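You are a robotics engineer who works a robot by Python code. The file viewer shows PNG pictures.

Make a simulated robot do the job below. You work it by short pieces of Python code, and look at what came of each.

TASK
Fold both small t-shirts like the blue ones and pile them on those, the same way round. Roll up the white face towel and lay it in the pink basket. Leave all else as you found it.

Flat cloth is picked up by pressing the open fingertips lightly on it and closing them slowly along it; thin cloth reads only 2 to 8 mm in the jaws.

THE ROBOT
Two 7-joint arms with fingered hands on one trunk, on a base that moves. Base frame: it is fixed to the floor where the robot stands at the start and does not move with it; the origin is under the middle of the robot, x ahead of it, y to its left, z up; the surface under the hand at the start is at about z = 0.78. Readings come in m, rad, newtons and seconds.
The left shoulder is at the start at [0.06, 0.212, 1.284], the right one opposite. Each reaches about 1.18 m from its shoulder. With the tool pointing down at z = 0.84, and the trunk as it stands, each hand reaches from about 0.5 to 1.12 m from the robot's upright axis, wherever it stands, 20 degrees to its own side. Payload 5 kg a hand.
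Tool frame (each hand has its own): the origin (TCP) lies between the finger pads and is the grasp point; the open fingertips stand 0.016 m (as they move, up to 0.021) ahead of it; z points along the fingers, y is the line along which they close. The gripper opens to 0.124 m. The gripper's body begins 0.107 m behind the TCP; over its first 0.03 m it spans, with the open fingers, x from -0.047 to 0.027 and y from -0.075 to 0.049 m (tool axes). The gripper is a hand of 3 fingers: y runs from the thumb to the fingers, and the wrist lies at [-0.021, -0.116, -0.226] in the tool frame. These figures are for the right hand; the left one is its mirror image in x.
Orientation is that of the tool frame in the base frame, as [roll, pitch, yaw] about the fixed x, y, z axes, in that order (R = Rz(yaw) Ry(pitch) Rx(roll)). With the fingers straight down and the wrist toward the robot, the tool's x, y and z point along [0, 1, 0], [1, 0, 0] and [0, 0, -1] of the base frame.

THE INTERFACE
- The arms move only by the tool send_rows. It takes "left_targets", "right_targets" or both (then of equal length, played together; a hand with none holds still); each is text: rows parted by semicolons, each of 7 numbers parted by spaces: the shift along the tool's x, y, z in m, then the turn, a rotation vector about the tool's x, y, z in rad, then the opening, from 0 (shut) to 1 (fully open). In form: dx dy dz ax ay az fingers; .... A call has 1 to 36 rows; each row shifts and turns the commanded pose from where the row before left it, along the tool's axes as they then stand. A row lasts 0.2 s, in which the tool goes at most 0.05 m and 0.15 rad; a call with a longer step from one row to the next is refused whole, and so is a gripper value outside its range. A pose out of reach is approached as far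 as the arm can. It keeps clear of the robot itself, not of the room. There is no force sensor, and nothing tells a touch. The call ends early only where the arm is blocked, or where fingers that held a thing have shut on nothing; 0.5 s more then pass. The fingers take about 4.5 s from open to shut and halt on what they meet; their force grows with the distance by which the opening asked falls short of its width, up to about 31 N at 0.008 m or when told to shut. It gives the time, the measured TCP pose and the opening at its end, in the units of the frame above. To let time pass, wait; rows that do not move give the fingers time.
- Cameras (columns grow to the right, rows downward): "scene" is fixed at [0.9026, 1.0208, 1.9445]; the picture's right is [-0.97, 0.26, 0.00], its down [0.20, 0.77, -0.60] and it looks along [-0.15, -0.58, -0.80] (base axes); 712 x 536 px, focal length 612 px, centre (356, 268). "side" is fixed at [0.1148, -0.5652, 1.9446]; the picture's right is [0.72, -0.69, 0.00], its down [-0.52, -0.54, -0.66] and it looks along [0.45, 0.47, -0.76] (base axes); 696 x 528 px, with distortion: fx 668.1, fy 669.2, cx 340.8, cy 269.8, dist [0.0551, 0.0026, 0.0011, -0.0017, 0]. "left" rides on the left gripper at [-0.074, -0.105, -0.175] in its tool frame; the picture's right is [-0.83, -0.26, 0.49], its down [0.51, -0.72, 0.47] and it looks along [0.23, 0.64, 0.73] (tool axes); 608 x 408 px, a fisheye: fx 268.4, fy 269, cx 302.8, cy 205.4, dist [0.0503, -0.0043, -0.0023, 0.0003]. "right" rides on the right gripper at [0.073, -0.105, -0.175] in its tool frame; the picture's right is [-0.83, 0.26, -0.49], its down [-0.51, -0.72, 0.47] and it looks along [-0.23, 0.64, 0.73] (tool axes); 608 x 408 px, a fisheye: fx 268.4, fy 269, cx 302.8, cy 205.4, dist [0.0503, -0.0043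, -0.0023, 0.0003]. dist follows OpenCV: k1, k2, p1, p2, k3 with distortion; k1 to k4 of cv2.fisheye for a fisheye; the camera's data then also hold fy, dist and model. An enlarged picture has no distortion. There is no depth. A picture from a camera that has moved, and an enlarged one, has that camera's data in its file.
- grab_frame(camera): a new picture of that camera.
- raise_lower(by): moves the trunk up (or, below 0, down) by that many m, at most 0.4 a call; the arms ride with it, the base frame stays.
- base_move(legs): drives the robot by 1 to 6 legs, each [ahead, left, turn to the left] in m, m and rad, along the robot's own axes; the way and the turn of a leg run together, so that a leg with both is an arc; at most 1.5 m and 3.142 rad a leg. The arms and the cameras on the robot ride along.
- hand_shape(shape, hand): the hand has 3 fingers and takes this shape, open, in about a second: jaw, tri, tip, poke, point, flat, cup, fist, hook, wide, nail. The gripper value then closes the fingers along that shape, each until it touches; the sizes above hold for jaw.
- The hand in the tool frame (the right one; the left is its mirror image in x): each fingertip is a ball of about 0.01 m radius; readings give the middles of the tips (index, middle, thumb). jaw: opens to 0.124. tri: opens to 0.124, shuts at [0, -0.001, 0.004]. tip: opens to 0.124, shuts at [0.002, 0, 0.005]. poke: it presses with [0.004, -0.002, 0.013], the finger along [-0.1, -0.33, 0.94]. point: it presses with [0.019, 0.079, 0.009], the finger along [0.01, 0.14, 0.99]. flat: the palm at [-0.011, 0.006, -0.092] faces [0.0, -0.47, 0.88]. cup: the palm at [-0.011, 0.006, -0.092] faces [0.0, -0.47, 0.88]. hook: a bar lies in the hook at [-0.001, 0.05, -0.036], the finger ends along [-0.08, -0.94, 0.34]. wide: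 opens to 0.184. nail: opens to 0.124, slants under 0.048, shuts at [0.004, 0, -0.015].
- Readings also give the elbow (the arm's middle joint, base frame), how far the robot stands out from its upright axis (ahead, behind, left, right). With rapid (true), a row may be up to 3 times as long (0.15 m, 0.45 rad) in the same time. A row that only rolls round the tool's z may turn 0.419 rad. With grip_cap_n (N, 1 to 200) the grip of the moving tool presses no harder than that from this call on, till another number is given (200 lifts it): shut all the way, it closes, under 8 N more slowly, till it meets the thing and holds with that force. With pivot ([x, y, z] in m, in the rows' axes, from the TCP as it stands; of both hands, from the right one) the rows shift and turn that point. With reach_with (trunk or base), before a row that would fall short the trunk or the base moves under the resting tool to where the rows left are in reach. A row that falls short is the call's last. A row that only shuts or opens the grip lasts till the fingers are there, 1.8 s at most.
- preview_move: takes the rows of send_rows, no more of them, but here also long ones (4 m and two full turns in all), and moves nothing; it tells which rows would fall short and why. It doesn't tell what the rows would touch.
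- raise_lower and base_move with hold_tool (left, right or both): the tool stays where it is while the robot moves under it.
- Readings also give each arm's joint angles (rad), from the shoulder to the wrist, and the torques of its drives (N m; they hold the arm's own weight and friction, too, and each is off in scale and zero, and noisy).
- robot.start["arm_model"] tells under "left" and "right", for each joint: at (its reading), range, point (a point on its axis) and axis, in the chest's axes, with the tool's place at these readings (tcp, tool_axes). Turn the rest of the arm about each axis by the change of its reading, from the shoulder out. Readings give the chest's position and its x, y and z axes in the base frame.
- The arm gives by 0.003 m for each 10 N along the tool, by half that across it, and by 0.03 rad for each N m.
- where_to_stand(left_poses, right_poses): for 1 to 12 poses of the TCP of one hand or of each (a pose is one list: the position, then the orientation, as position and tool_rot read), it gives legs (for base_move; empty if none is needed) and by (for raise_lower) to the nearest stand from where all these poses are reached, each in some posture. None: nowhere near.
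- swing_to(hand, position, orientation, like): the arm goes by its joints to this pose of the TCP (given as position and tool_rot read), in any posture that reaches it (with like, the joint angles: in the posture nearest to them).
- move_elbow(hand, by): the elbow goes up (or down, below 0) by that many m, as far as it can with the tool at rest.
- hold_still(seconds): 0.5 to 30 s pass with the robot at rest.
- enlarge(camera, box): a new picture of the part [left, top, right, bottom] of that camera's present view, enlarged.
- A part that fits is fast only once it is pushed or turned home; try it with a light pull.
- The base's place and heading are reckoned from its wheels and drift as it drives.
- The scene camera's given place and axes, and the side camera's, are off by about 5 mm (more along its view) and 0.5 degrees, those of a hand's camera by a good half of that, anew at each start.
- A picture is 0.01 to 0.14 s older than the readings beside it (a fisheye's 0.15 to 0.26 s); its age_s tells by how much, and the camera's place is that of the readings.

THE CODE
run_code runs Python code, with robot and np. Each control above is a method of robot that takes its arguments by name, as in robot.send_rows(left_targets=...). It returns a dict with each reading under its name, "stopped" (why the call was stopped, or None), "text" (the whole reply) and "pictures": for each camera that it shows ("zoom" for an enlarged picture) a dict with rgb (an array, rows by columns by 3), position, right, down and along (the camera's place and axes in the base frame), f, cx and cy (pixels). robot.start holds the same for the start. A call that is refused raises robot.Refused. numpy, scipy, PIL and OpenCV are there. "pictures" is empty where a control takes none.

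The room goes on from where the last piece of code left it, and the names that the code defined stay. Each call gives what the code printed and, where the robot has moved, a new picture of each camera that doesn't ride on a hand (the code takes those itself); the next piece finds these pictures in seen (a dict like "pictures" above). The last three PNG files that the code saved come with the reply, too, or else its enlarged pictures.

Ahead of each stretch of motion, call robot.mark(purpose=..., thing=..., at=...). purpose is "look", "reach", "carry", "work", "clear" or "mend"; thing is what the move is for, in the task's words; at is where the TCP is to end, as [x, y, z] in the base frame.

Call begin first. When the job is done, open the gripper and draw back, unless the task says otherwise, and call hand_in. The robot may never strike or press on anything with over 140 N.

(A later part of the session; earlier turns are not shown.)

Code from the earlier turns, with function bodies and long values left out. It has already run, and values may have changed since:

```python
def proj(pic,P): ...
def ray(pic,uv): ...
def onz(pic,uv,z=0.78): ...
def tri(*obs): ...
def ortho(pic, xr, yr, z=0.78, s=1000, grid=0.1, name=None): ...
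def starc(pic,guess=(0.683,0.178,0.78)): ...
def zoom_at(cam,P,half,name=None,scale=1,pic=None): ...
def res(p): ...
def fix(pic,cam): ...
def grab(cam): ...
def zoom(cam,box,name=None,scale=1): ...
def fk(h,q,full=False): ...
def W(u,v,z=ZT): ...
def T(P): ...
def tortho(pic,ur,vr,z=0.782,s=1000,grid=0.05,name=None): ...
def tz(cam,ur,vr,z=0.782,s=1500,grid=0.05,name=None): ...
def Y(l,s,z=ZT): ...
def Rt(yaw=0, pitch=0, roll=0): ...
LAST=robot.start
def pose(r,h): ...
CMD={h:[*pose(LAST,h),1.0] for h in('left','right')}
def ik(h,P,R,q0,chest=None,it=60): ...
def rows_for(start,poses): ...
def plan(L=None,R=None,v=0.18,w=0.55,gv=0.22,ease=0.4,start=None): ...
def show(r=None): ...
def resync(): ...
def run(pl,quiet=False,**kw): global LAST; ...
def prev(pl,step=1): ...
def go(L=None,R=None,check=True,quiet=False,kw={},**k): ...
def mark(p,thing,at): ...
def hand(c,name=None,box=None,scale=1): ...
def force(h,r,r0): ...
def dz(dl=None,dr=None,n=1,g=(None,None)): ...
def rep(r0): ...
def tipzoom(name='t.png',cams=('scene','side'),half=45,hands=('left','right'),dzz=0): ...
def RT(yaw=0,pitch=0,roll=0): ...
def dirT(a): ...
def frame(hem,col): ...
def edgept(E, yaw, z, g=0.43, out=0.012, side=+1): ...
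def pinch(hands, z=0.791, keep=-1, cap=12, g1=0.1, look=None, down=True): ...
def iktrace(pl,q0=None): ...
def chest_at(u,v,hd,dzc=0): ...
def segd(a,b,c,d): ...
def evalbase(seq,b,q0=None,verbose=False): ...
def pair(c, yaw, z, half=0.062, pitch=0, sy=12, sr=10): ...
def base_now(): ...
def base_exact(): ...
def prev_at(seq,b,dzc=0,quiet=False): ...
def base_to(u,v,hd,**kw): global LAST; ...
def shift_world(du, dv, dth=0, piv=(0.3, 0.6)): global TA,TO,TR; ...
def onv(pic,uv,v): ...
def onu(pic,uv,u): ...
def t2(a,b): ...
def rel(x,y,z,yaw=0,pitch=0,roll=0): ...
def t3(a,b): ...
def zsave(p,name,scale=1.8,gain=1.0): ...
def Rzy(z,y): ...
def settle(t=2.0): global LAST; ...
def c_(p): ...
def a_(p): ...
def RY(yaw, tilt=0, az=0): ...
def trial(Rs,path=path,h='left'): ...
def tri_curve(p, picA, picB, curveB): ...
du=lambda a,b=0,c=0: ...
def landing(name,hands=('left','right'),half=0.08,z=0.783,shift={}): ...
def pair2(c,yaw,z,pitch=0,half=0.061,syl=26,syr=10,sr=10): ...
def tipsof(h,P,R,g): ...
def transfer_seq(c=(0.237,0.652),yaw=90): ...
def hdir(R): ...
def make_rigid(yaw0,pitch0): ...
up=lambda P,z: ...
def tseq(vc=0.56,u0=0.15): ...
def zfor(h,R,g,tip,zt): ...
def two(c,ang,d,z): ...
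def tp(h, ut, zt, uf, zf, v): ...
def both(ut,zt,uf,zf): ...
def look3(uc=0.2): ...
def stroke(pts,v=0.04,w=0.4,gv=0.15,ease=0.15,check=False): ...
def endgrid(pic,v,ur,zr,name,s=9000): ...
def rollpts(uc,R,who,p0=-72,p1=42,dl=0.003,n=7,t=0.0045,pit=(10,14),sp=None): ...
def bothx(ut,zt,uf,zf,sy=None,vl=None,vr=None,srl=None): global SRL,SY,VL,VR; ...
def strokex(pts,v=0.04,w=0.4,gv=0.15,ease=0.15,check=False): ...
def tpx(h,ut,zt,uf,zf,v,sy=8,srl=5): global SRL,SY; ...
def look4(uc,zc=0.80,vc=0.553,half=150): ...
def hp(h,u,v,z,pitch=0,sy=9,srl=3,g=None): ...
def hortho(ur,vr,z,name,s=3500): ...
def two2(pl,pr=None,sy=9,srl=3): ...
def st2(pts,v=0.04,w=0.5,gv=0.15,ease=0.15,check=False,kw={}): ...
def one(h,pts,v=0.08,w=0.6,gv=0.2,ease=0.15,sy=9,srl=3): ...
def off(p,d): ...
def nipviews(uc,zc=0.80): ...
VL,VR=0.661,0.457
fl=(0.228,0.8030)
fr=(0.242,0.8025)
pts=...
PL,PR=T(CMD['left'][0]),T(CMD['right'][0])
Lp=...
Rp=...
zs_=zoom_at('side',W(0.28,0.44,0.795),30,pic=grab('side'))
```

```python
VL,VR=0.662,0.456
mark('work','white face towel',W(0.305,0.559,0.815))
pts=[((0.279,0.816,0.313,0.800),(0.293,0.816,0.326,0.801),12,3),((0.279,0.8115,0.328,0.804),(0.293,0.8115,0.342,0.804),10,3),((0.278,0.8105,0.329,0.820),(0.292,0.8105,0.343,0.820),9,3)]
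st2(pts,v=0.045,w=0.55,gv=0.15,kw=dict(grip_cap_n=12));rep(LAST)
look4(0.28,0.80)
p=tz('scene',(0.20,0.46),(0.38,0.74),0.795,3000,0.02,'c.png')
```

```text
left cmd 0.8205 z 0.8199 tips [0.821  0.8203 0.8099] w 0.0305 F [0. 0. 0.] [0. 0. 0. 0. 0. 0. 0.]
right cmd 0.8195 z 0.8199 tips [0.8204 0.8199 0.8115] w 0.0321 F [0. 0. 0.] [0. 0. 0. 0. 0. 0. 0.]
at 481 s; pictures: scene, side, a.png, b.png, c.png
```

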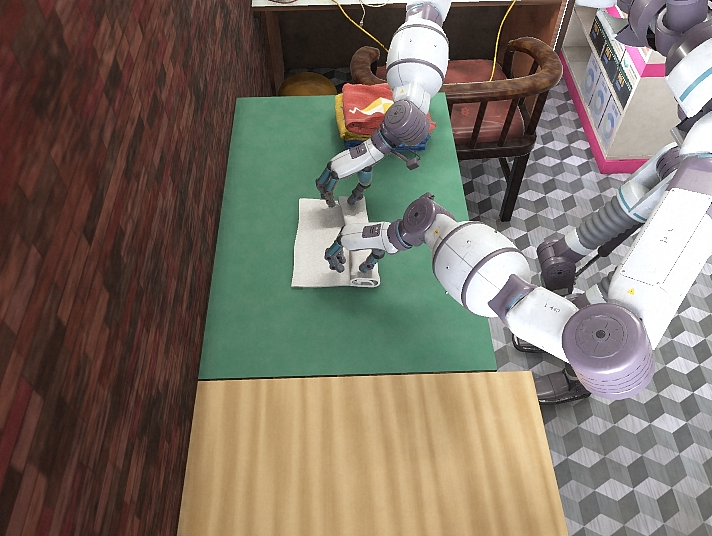

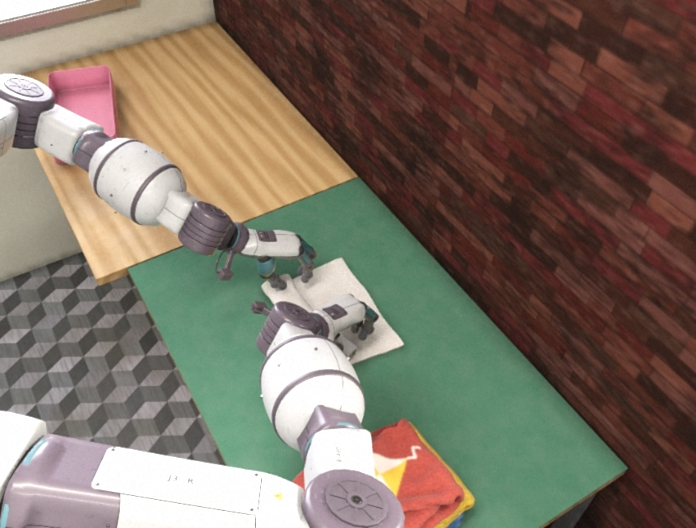

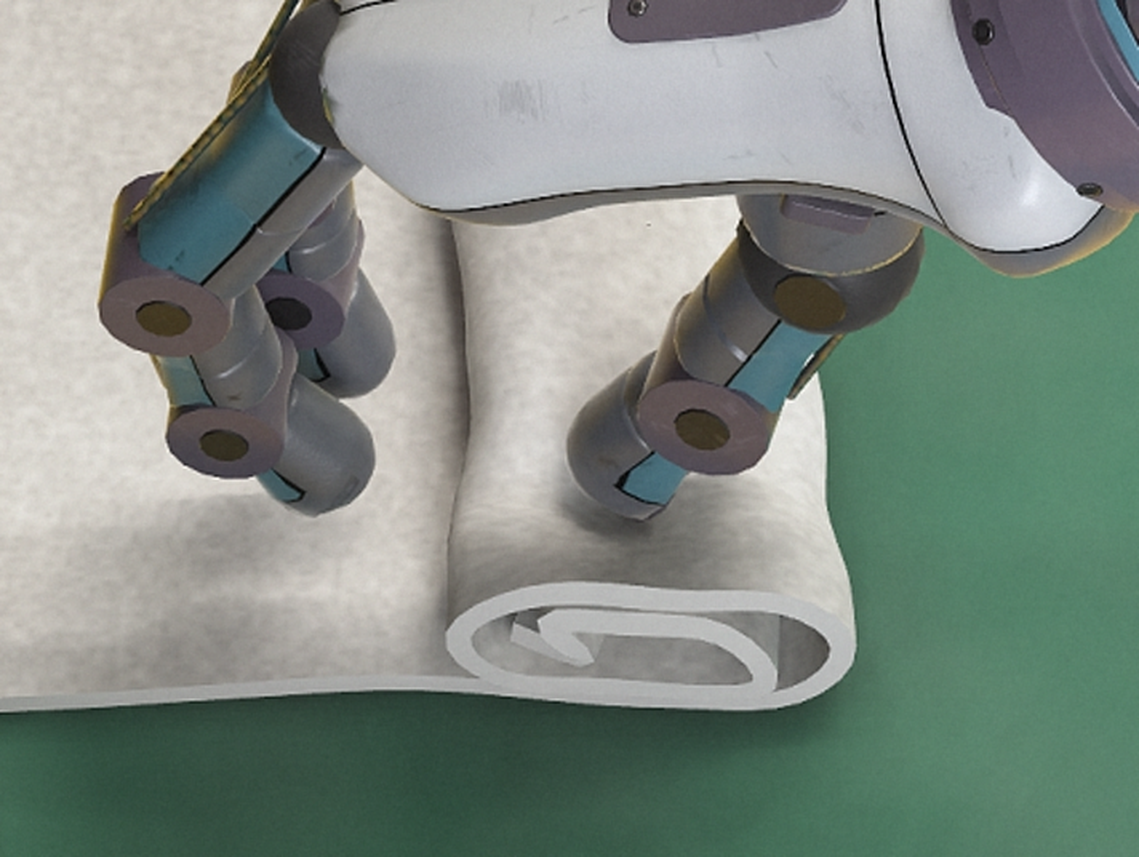

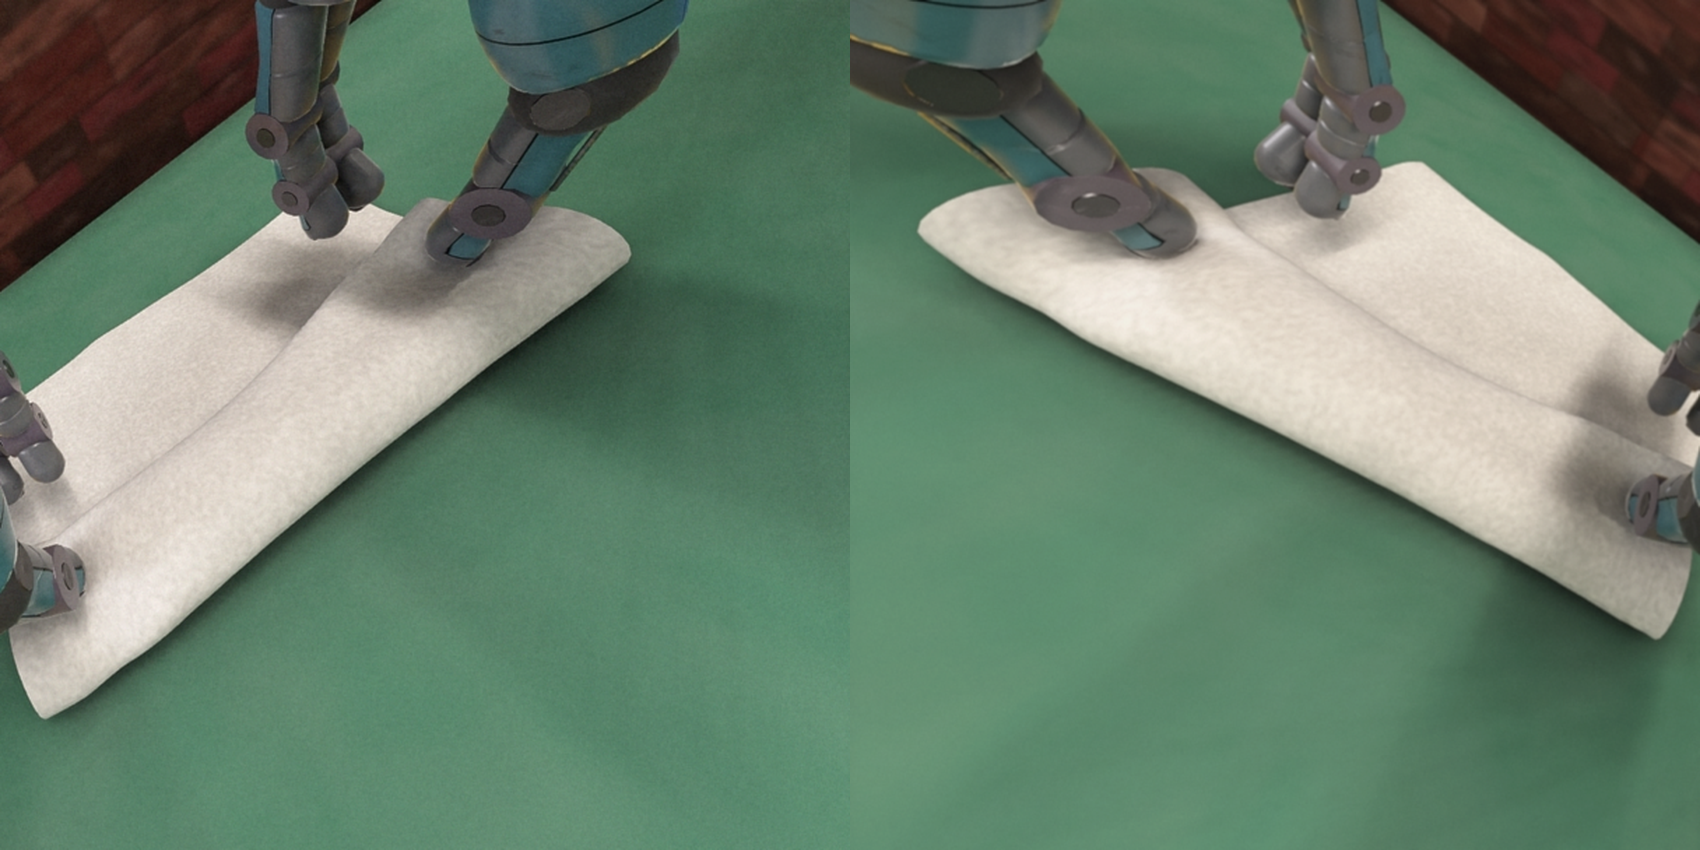

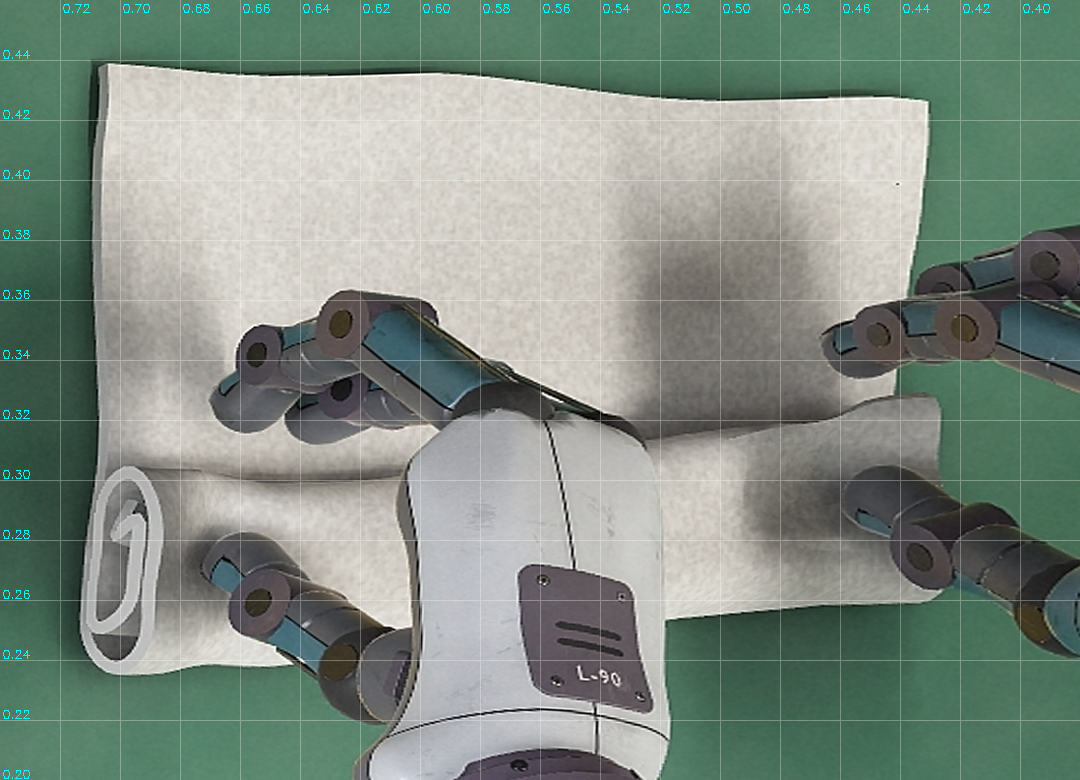

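```python
mark('work','white face towel',W(0.252,0.559,0.813))
pts=[((0.259,0.8105,0.310,0.821),(0.281,0.8105,0.332,0.821)),((0.247,0.826,0.298,0.827),(0.270,0.826,0.321,0.827)),((0.220,0.828,0.274,0.824),(0.246,0.828,0.300,0.824)),((0.208,0.820,0.266,0.815),(0.233,0.820,0.293,0.815)),((0.206,0.809,0.265,0.8050),(0.231,0.809,0.292,0.8045))]
st2(pts,v=[0.04,0.07,0.09,0.07,0.05],w=0.55,gv=0.18);rep(LAST)
look4(0.265,0.80)
hortho((0.19,0.33),(0.39,0.73),0.792,'c.png')
```

```text
left cmd 0.8125 z 0.8117 tips [0.8059 0.8058 0.8095] w 0.0381 F [0. 0. 0.] [0. 0. 0. 0. 0. 0. 0.]
right cmd 0.8113 z 0.8115 tips [0.806  0.8038 0.8084] w 0.0373 F [0. 0. 0.] [0. 0. 0. 0. 0. 0. 0.]
at 484 s; pictures: scene, side, a.png, b.png, c.png
```

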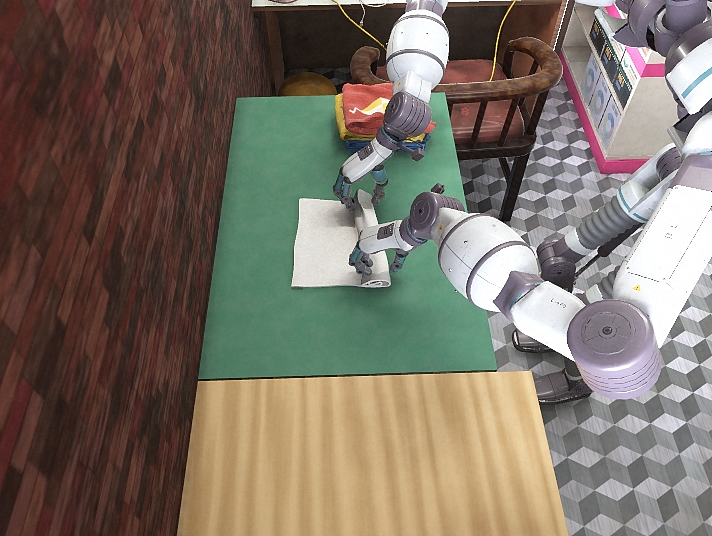

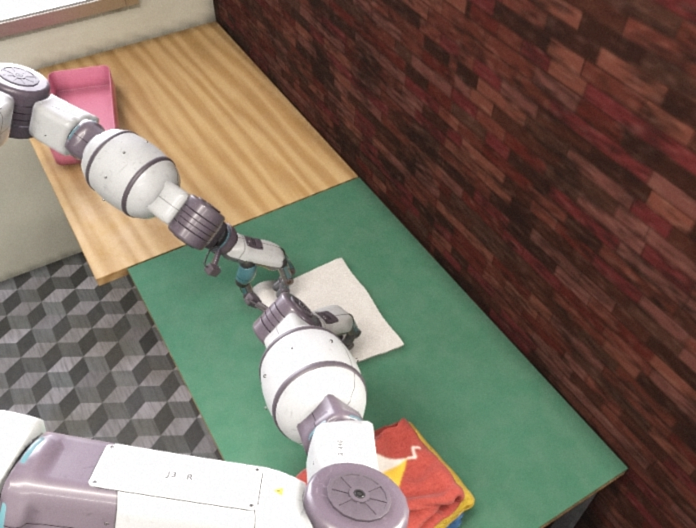

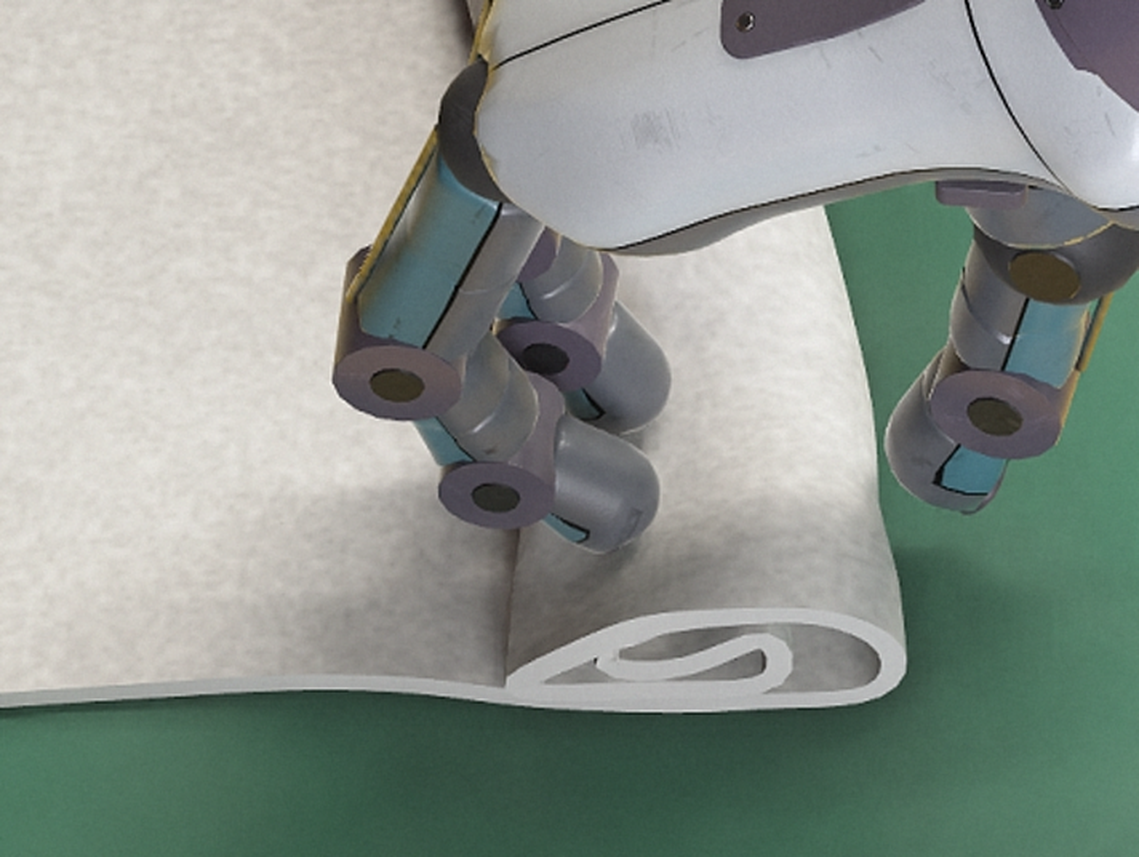

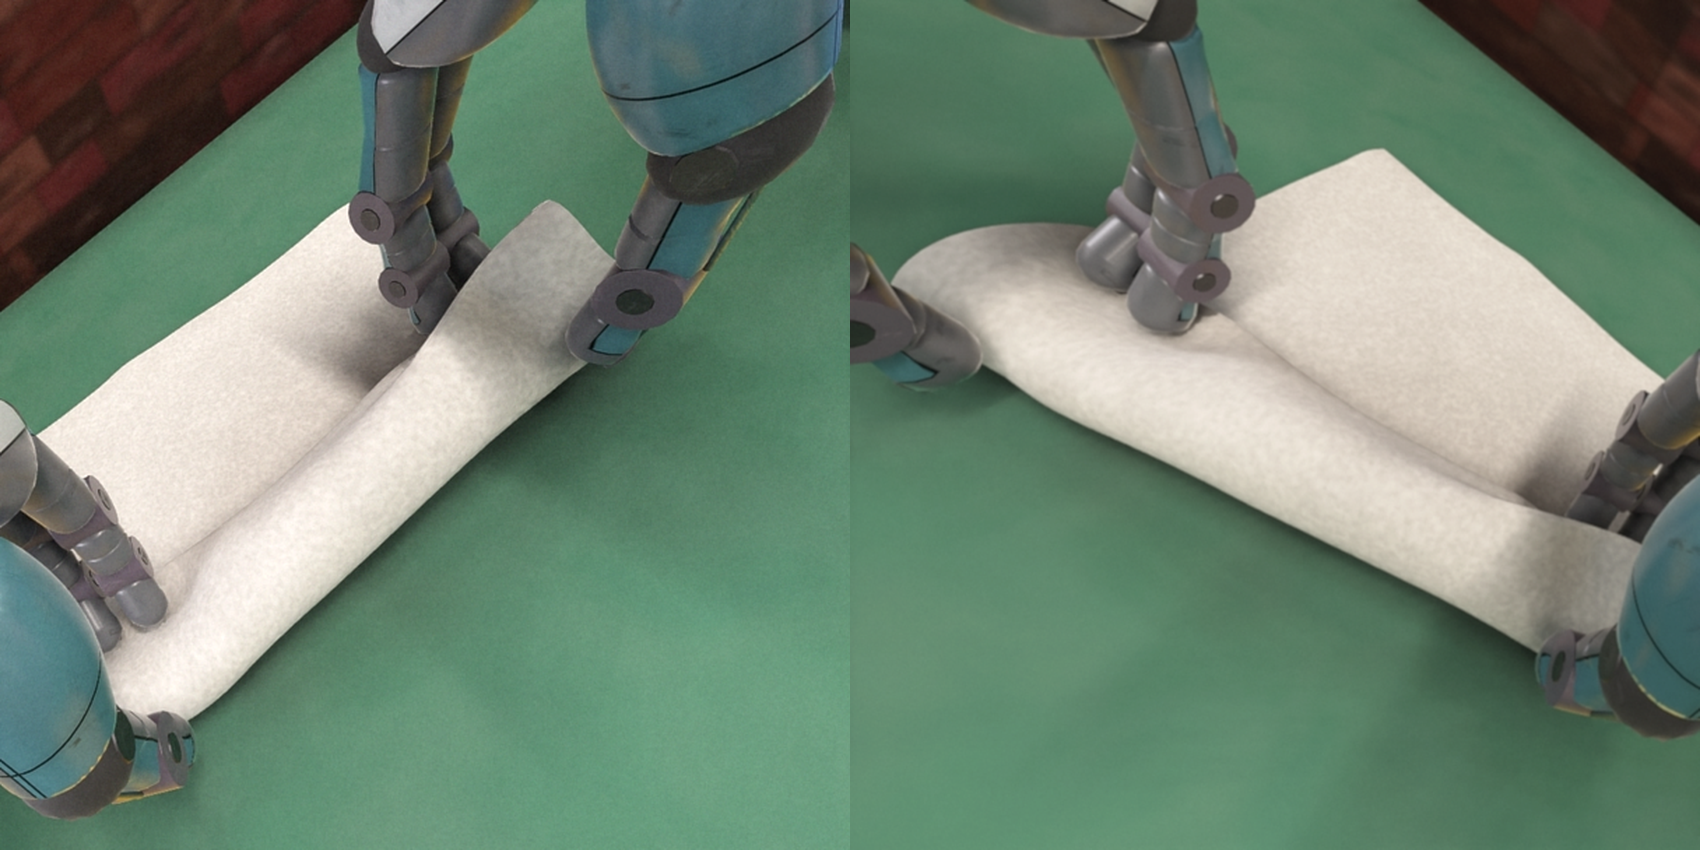

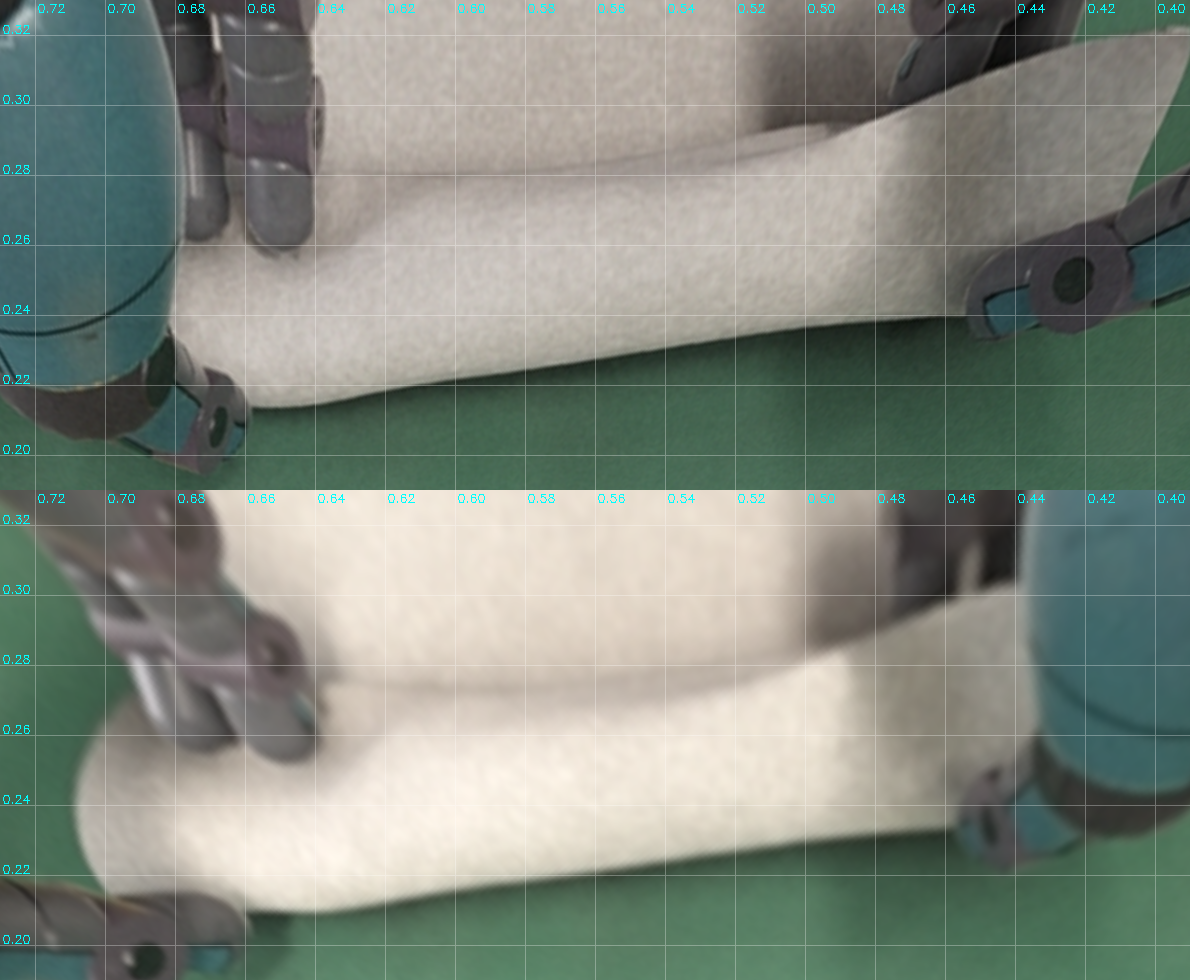

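```python
zs_=zoom_at('side',W(0.265,0.44,0.805),35,pic=grab('side')); zsave(zs_,'a.png',1.3,1.0)
nipviews(0.265,0.805)
p=tz('scene',(0.18,0.36),(0.36,0.74),0.795,3000,0.02,'b.png')
```

```text
at 484 s; pictures: a.png, c.png, b.png
```

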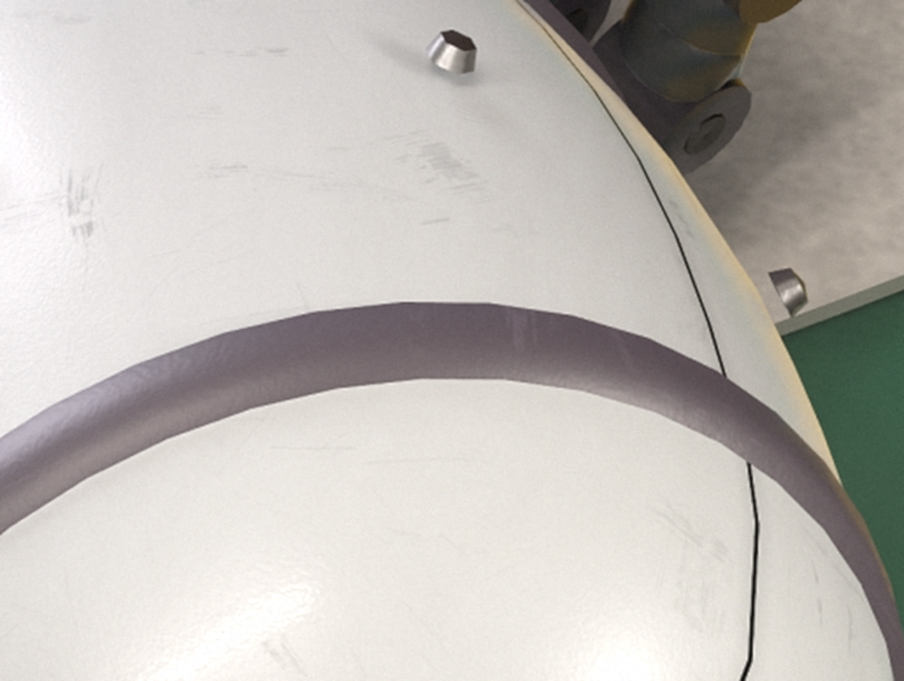

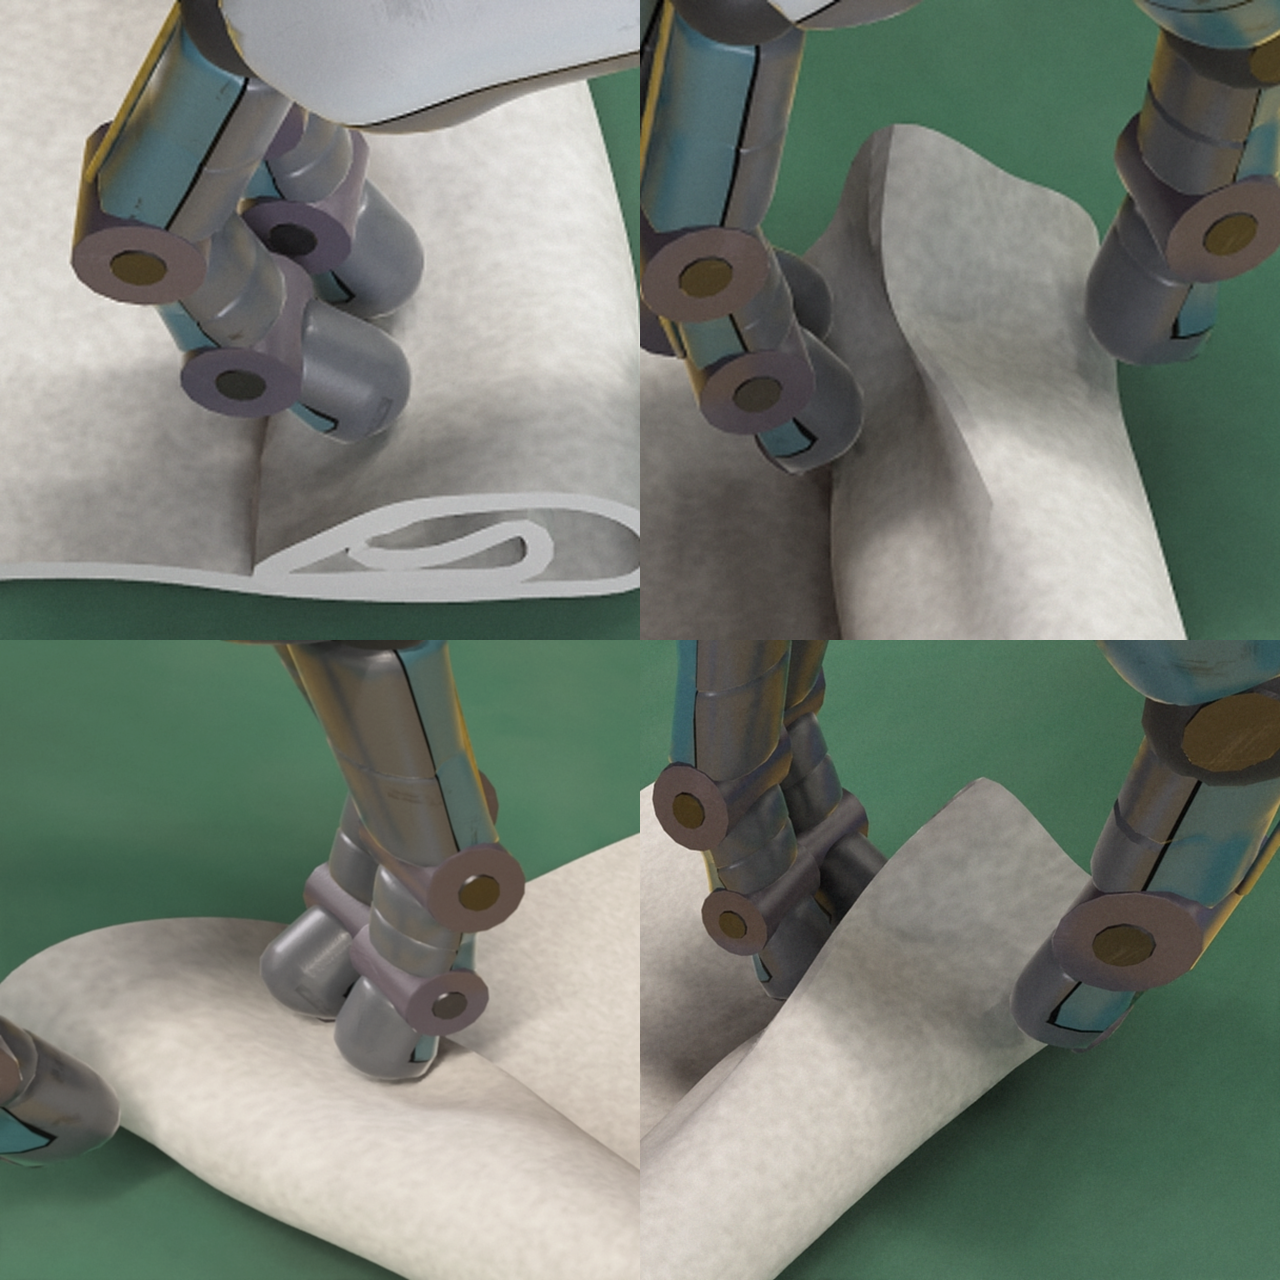

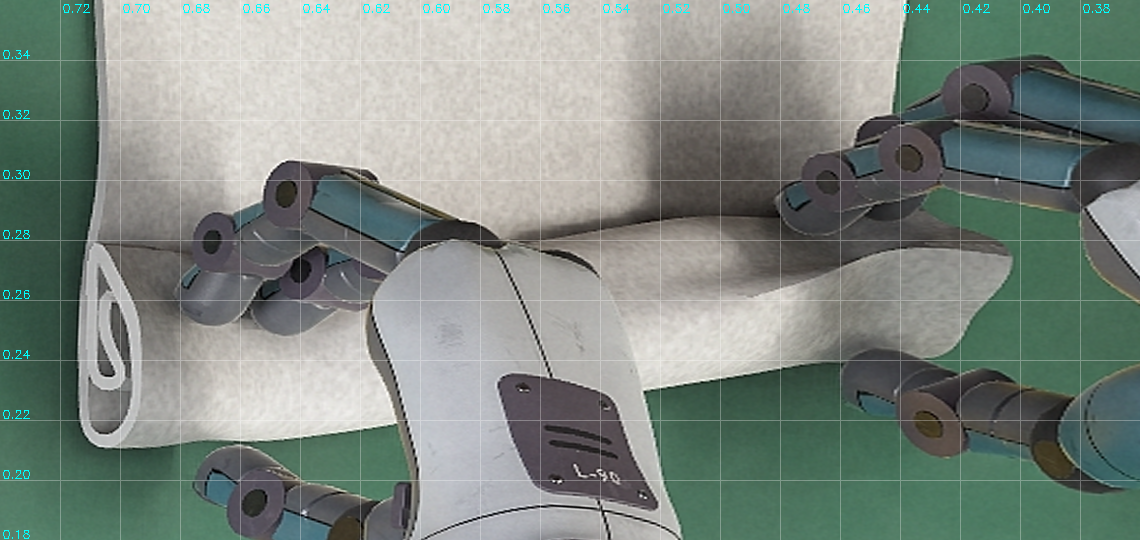

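```python
mark('work','white face towel',W(0.263,0.559,0.81))
fl=(0.265,0.8040)
pts=[((0.197,0.800)+fl,(0.233,0.808,0.292,0.8045)),((0.199,0.7882)+fl,(0.238,0.8075,0.292,0.8045)),((0.214,0.7885)+fl,(0.246,0.808,0.292,0.805)),((0.228,0.7935)+fl,(0.254,0.809,0.292,0.806)),((0.238,0.8005)+fl,(0.260,0.810,0.291,0.807))]
st2(pts,v=0.035,gv=0.12,w=0.45);rep(LAST)
look4(0.26,0.80);nipviews(0.265,0.81)
```

```text
left cmd 0.8075 z 0.8064 tips [0.8059 0.8051 0.8025] w 0.014 F [0. 0. 0.] [0. 0. 0. 0. 0. 0. 0.]
right cmd 0.8130 z 0.8133 tips [0.8088 0.8082 0.8108] w 0.0119 F [0. 0. 0.] [0. 0. 0. 0. 0. 0. 0.]
at 488 s; pictures: scene, side, a.png, b.png, c.png
```

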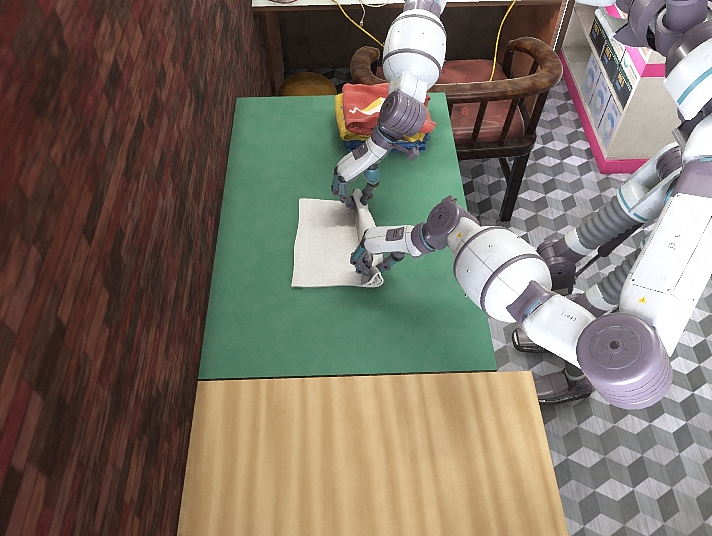

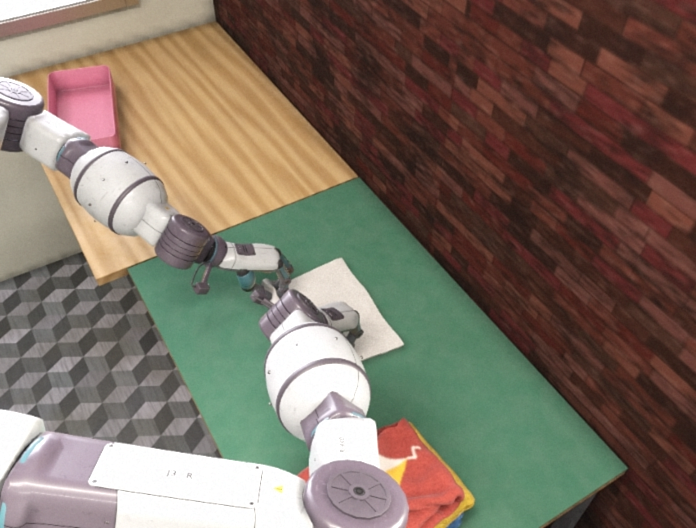

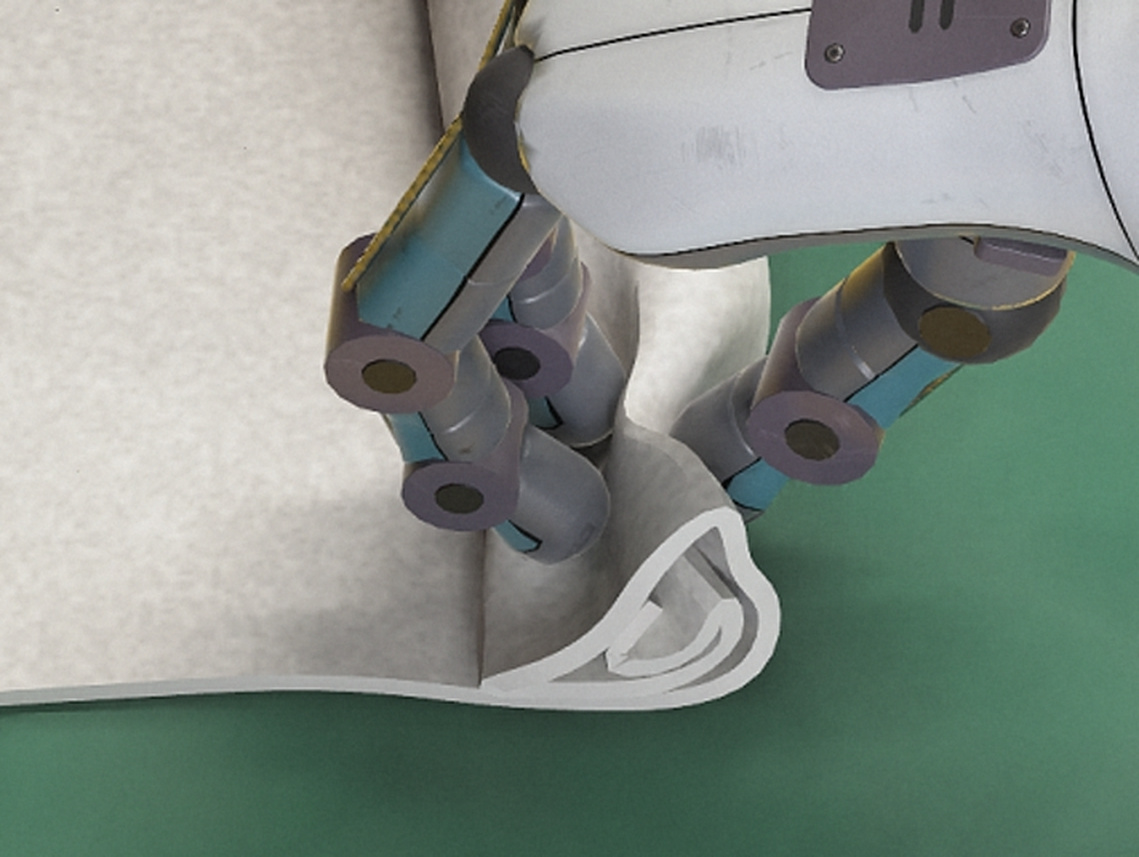

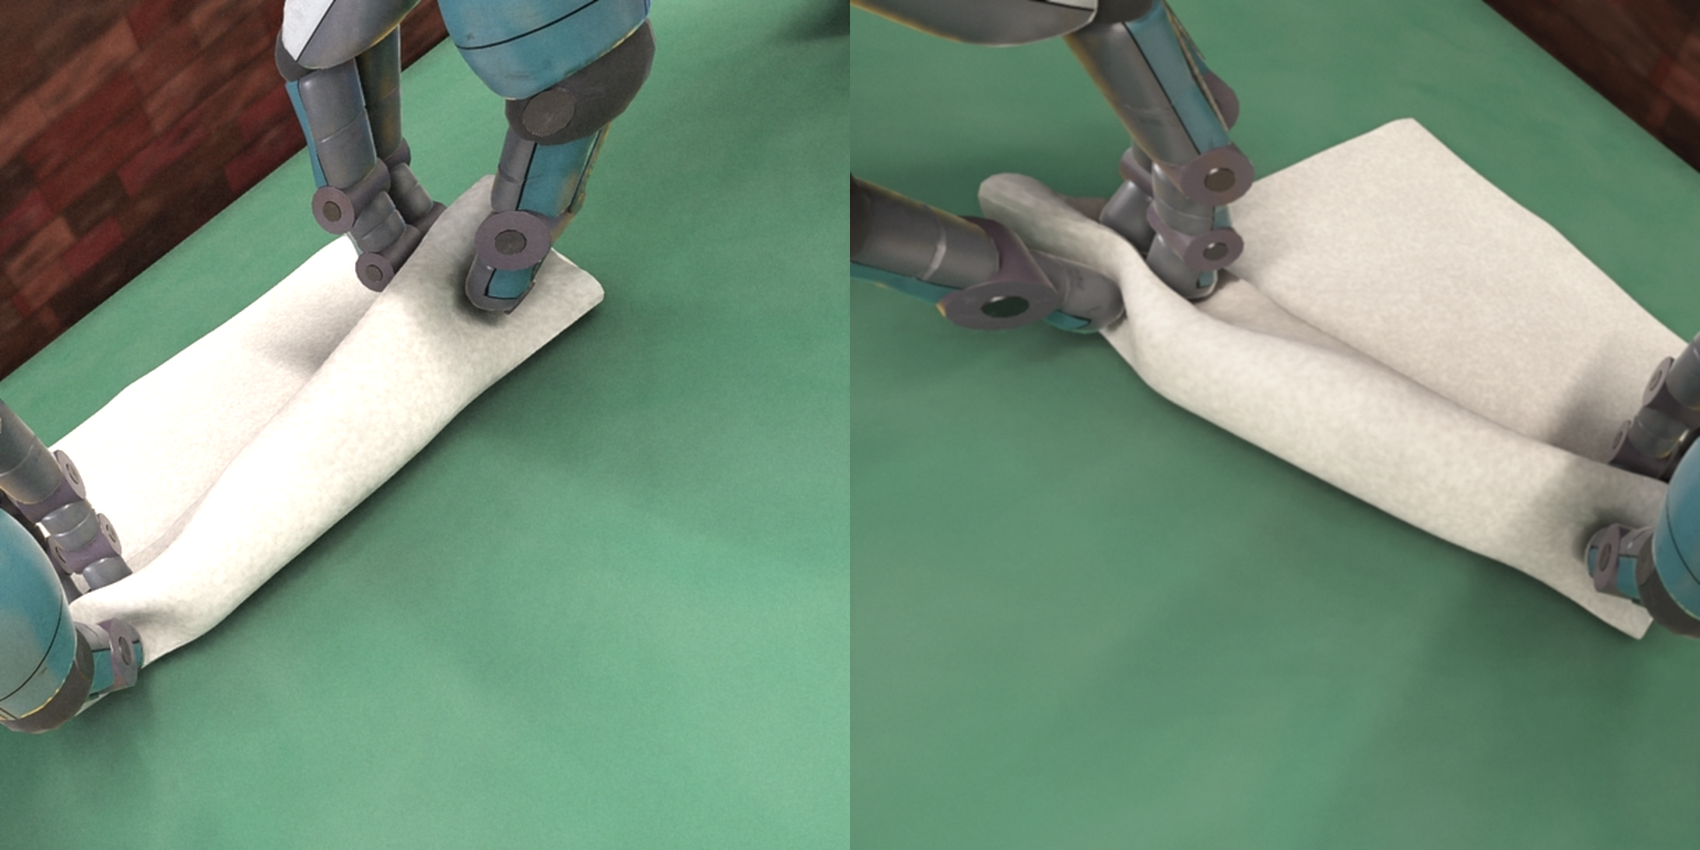

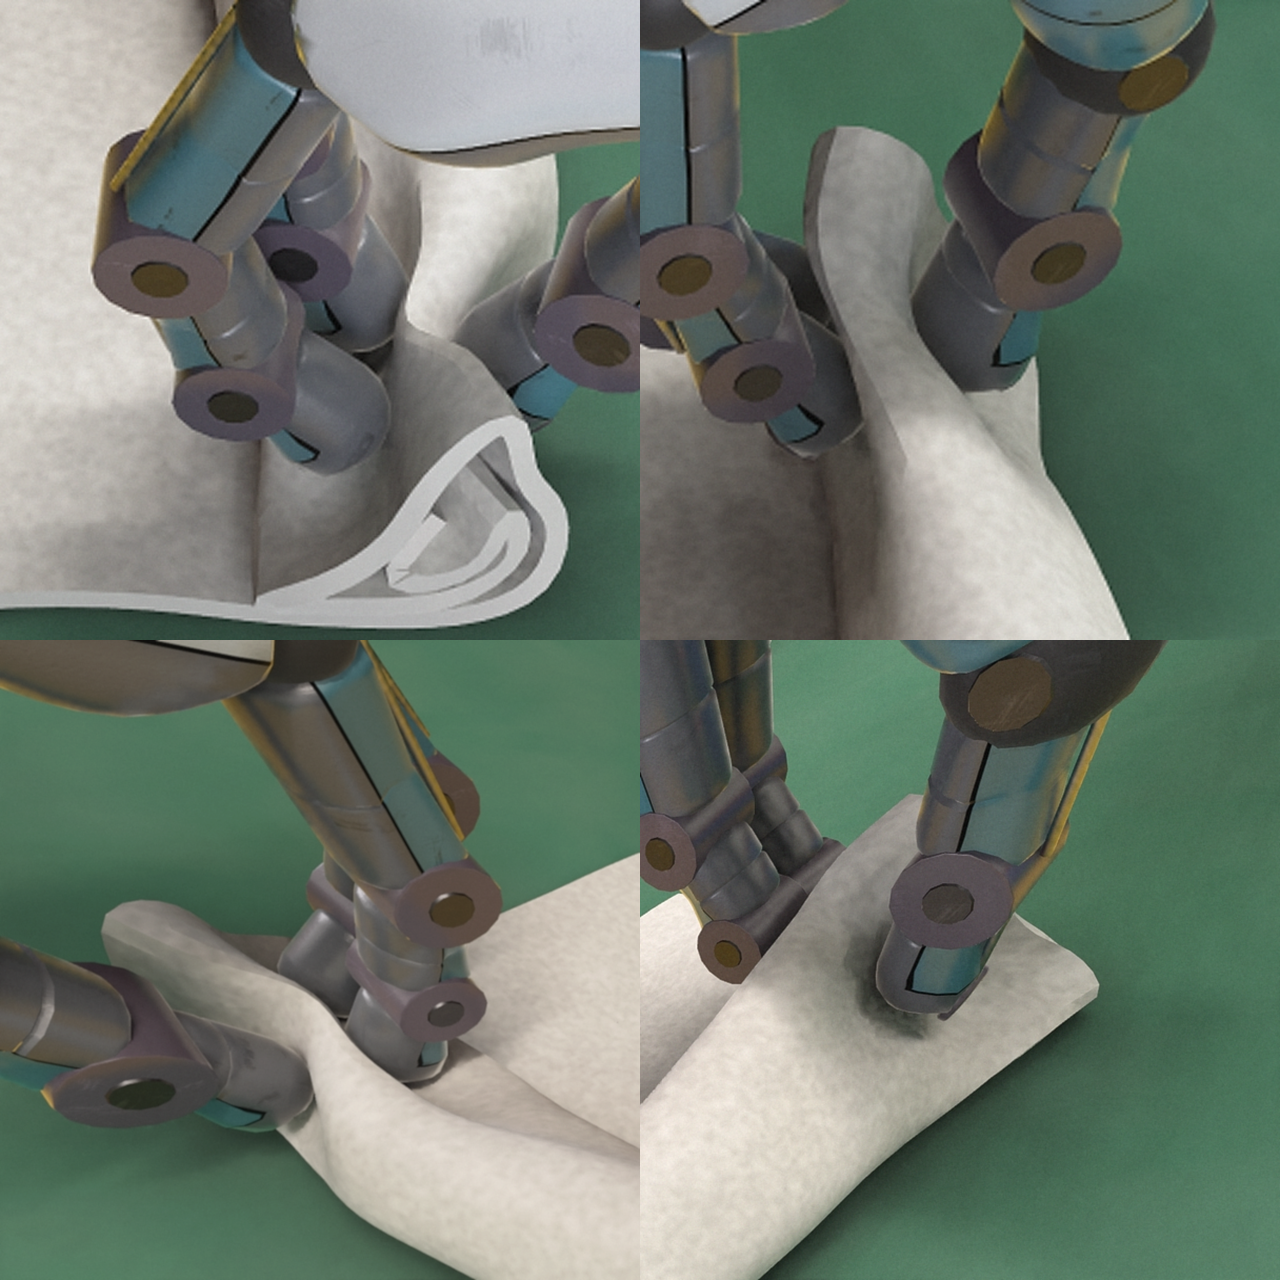

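```python
PL,PR=T(CMD['left'][0]),T(CMD['right'][0]);print(PL,PR)
mark('work','white face towel',W(0.32,0.559,0.815))
Lp=[hp('left',0.254,0.662,0.817,4,9,3,0.0),hp('left',0.267,0.663,0.829,-12,11,3,0.0),hp('left',0.284,0.663,0.833,-30,13,3,0.0),hp('left',0.306,0.663,0.828,-37,14,3,0.0),hp('left',0.323,0.663,0.815,-37,14,3,0.0)]
Rp=[hp('right',0.278,0.456,0.816,-6,9,3,0.0),hp('right',0.284,0.455,0.822,-16,11,3,0.0),hp('right',0.294,0.455,0.825,-30,12,3,0.0),hp('right',0.307,0.455,0.823,-37,12,3,0.0),hp('right',0.319,0.455,0.815,-37,12,3,0.0)]
go(Lp,Rp,v=0.045,w=0.5,ease=0.2,quiet=True,check=True,kw=dict(grip_cap_n=9));rep(LAST)
look4(0.305,0.80)
zs_=zoom_at('side',W(0.295,0.44,0.795),30,pic=grab('side')); zsave(zs_,'c.png',1.3,1.0)
```

```text
[0.25042473 0.662      0.8075202 ] [0.2763978  0.456      0.81301277]
14 rows; every row is in reach
left cmd 0.8150 z 0.8132 tips [0.8043 0.798  0.8185] w 0.0073 F [0. 0. 0.] [0. 0. 0. 0. 0. 0. 0.]
right cmd 0.8150 z 0.8147 tips [0.8061 0.8012 0.8194] w 0.0095 F [0. 0. 0.] [0. 0. 0. 0. 0. 0. 0.]
at 491 s; pictures: scene, side, a.png, b.png, c.png
```

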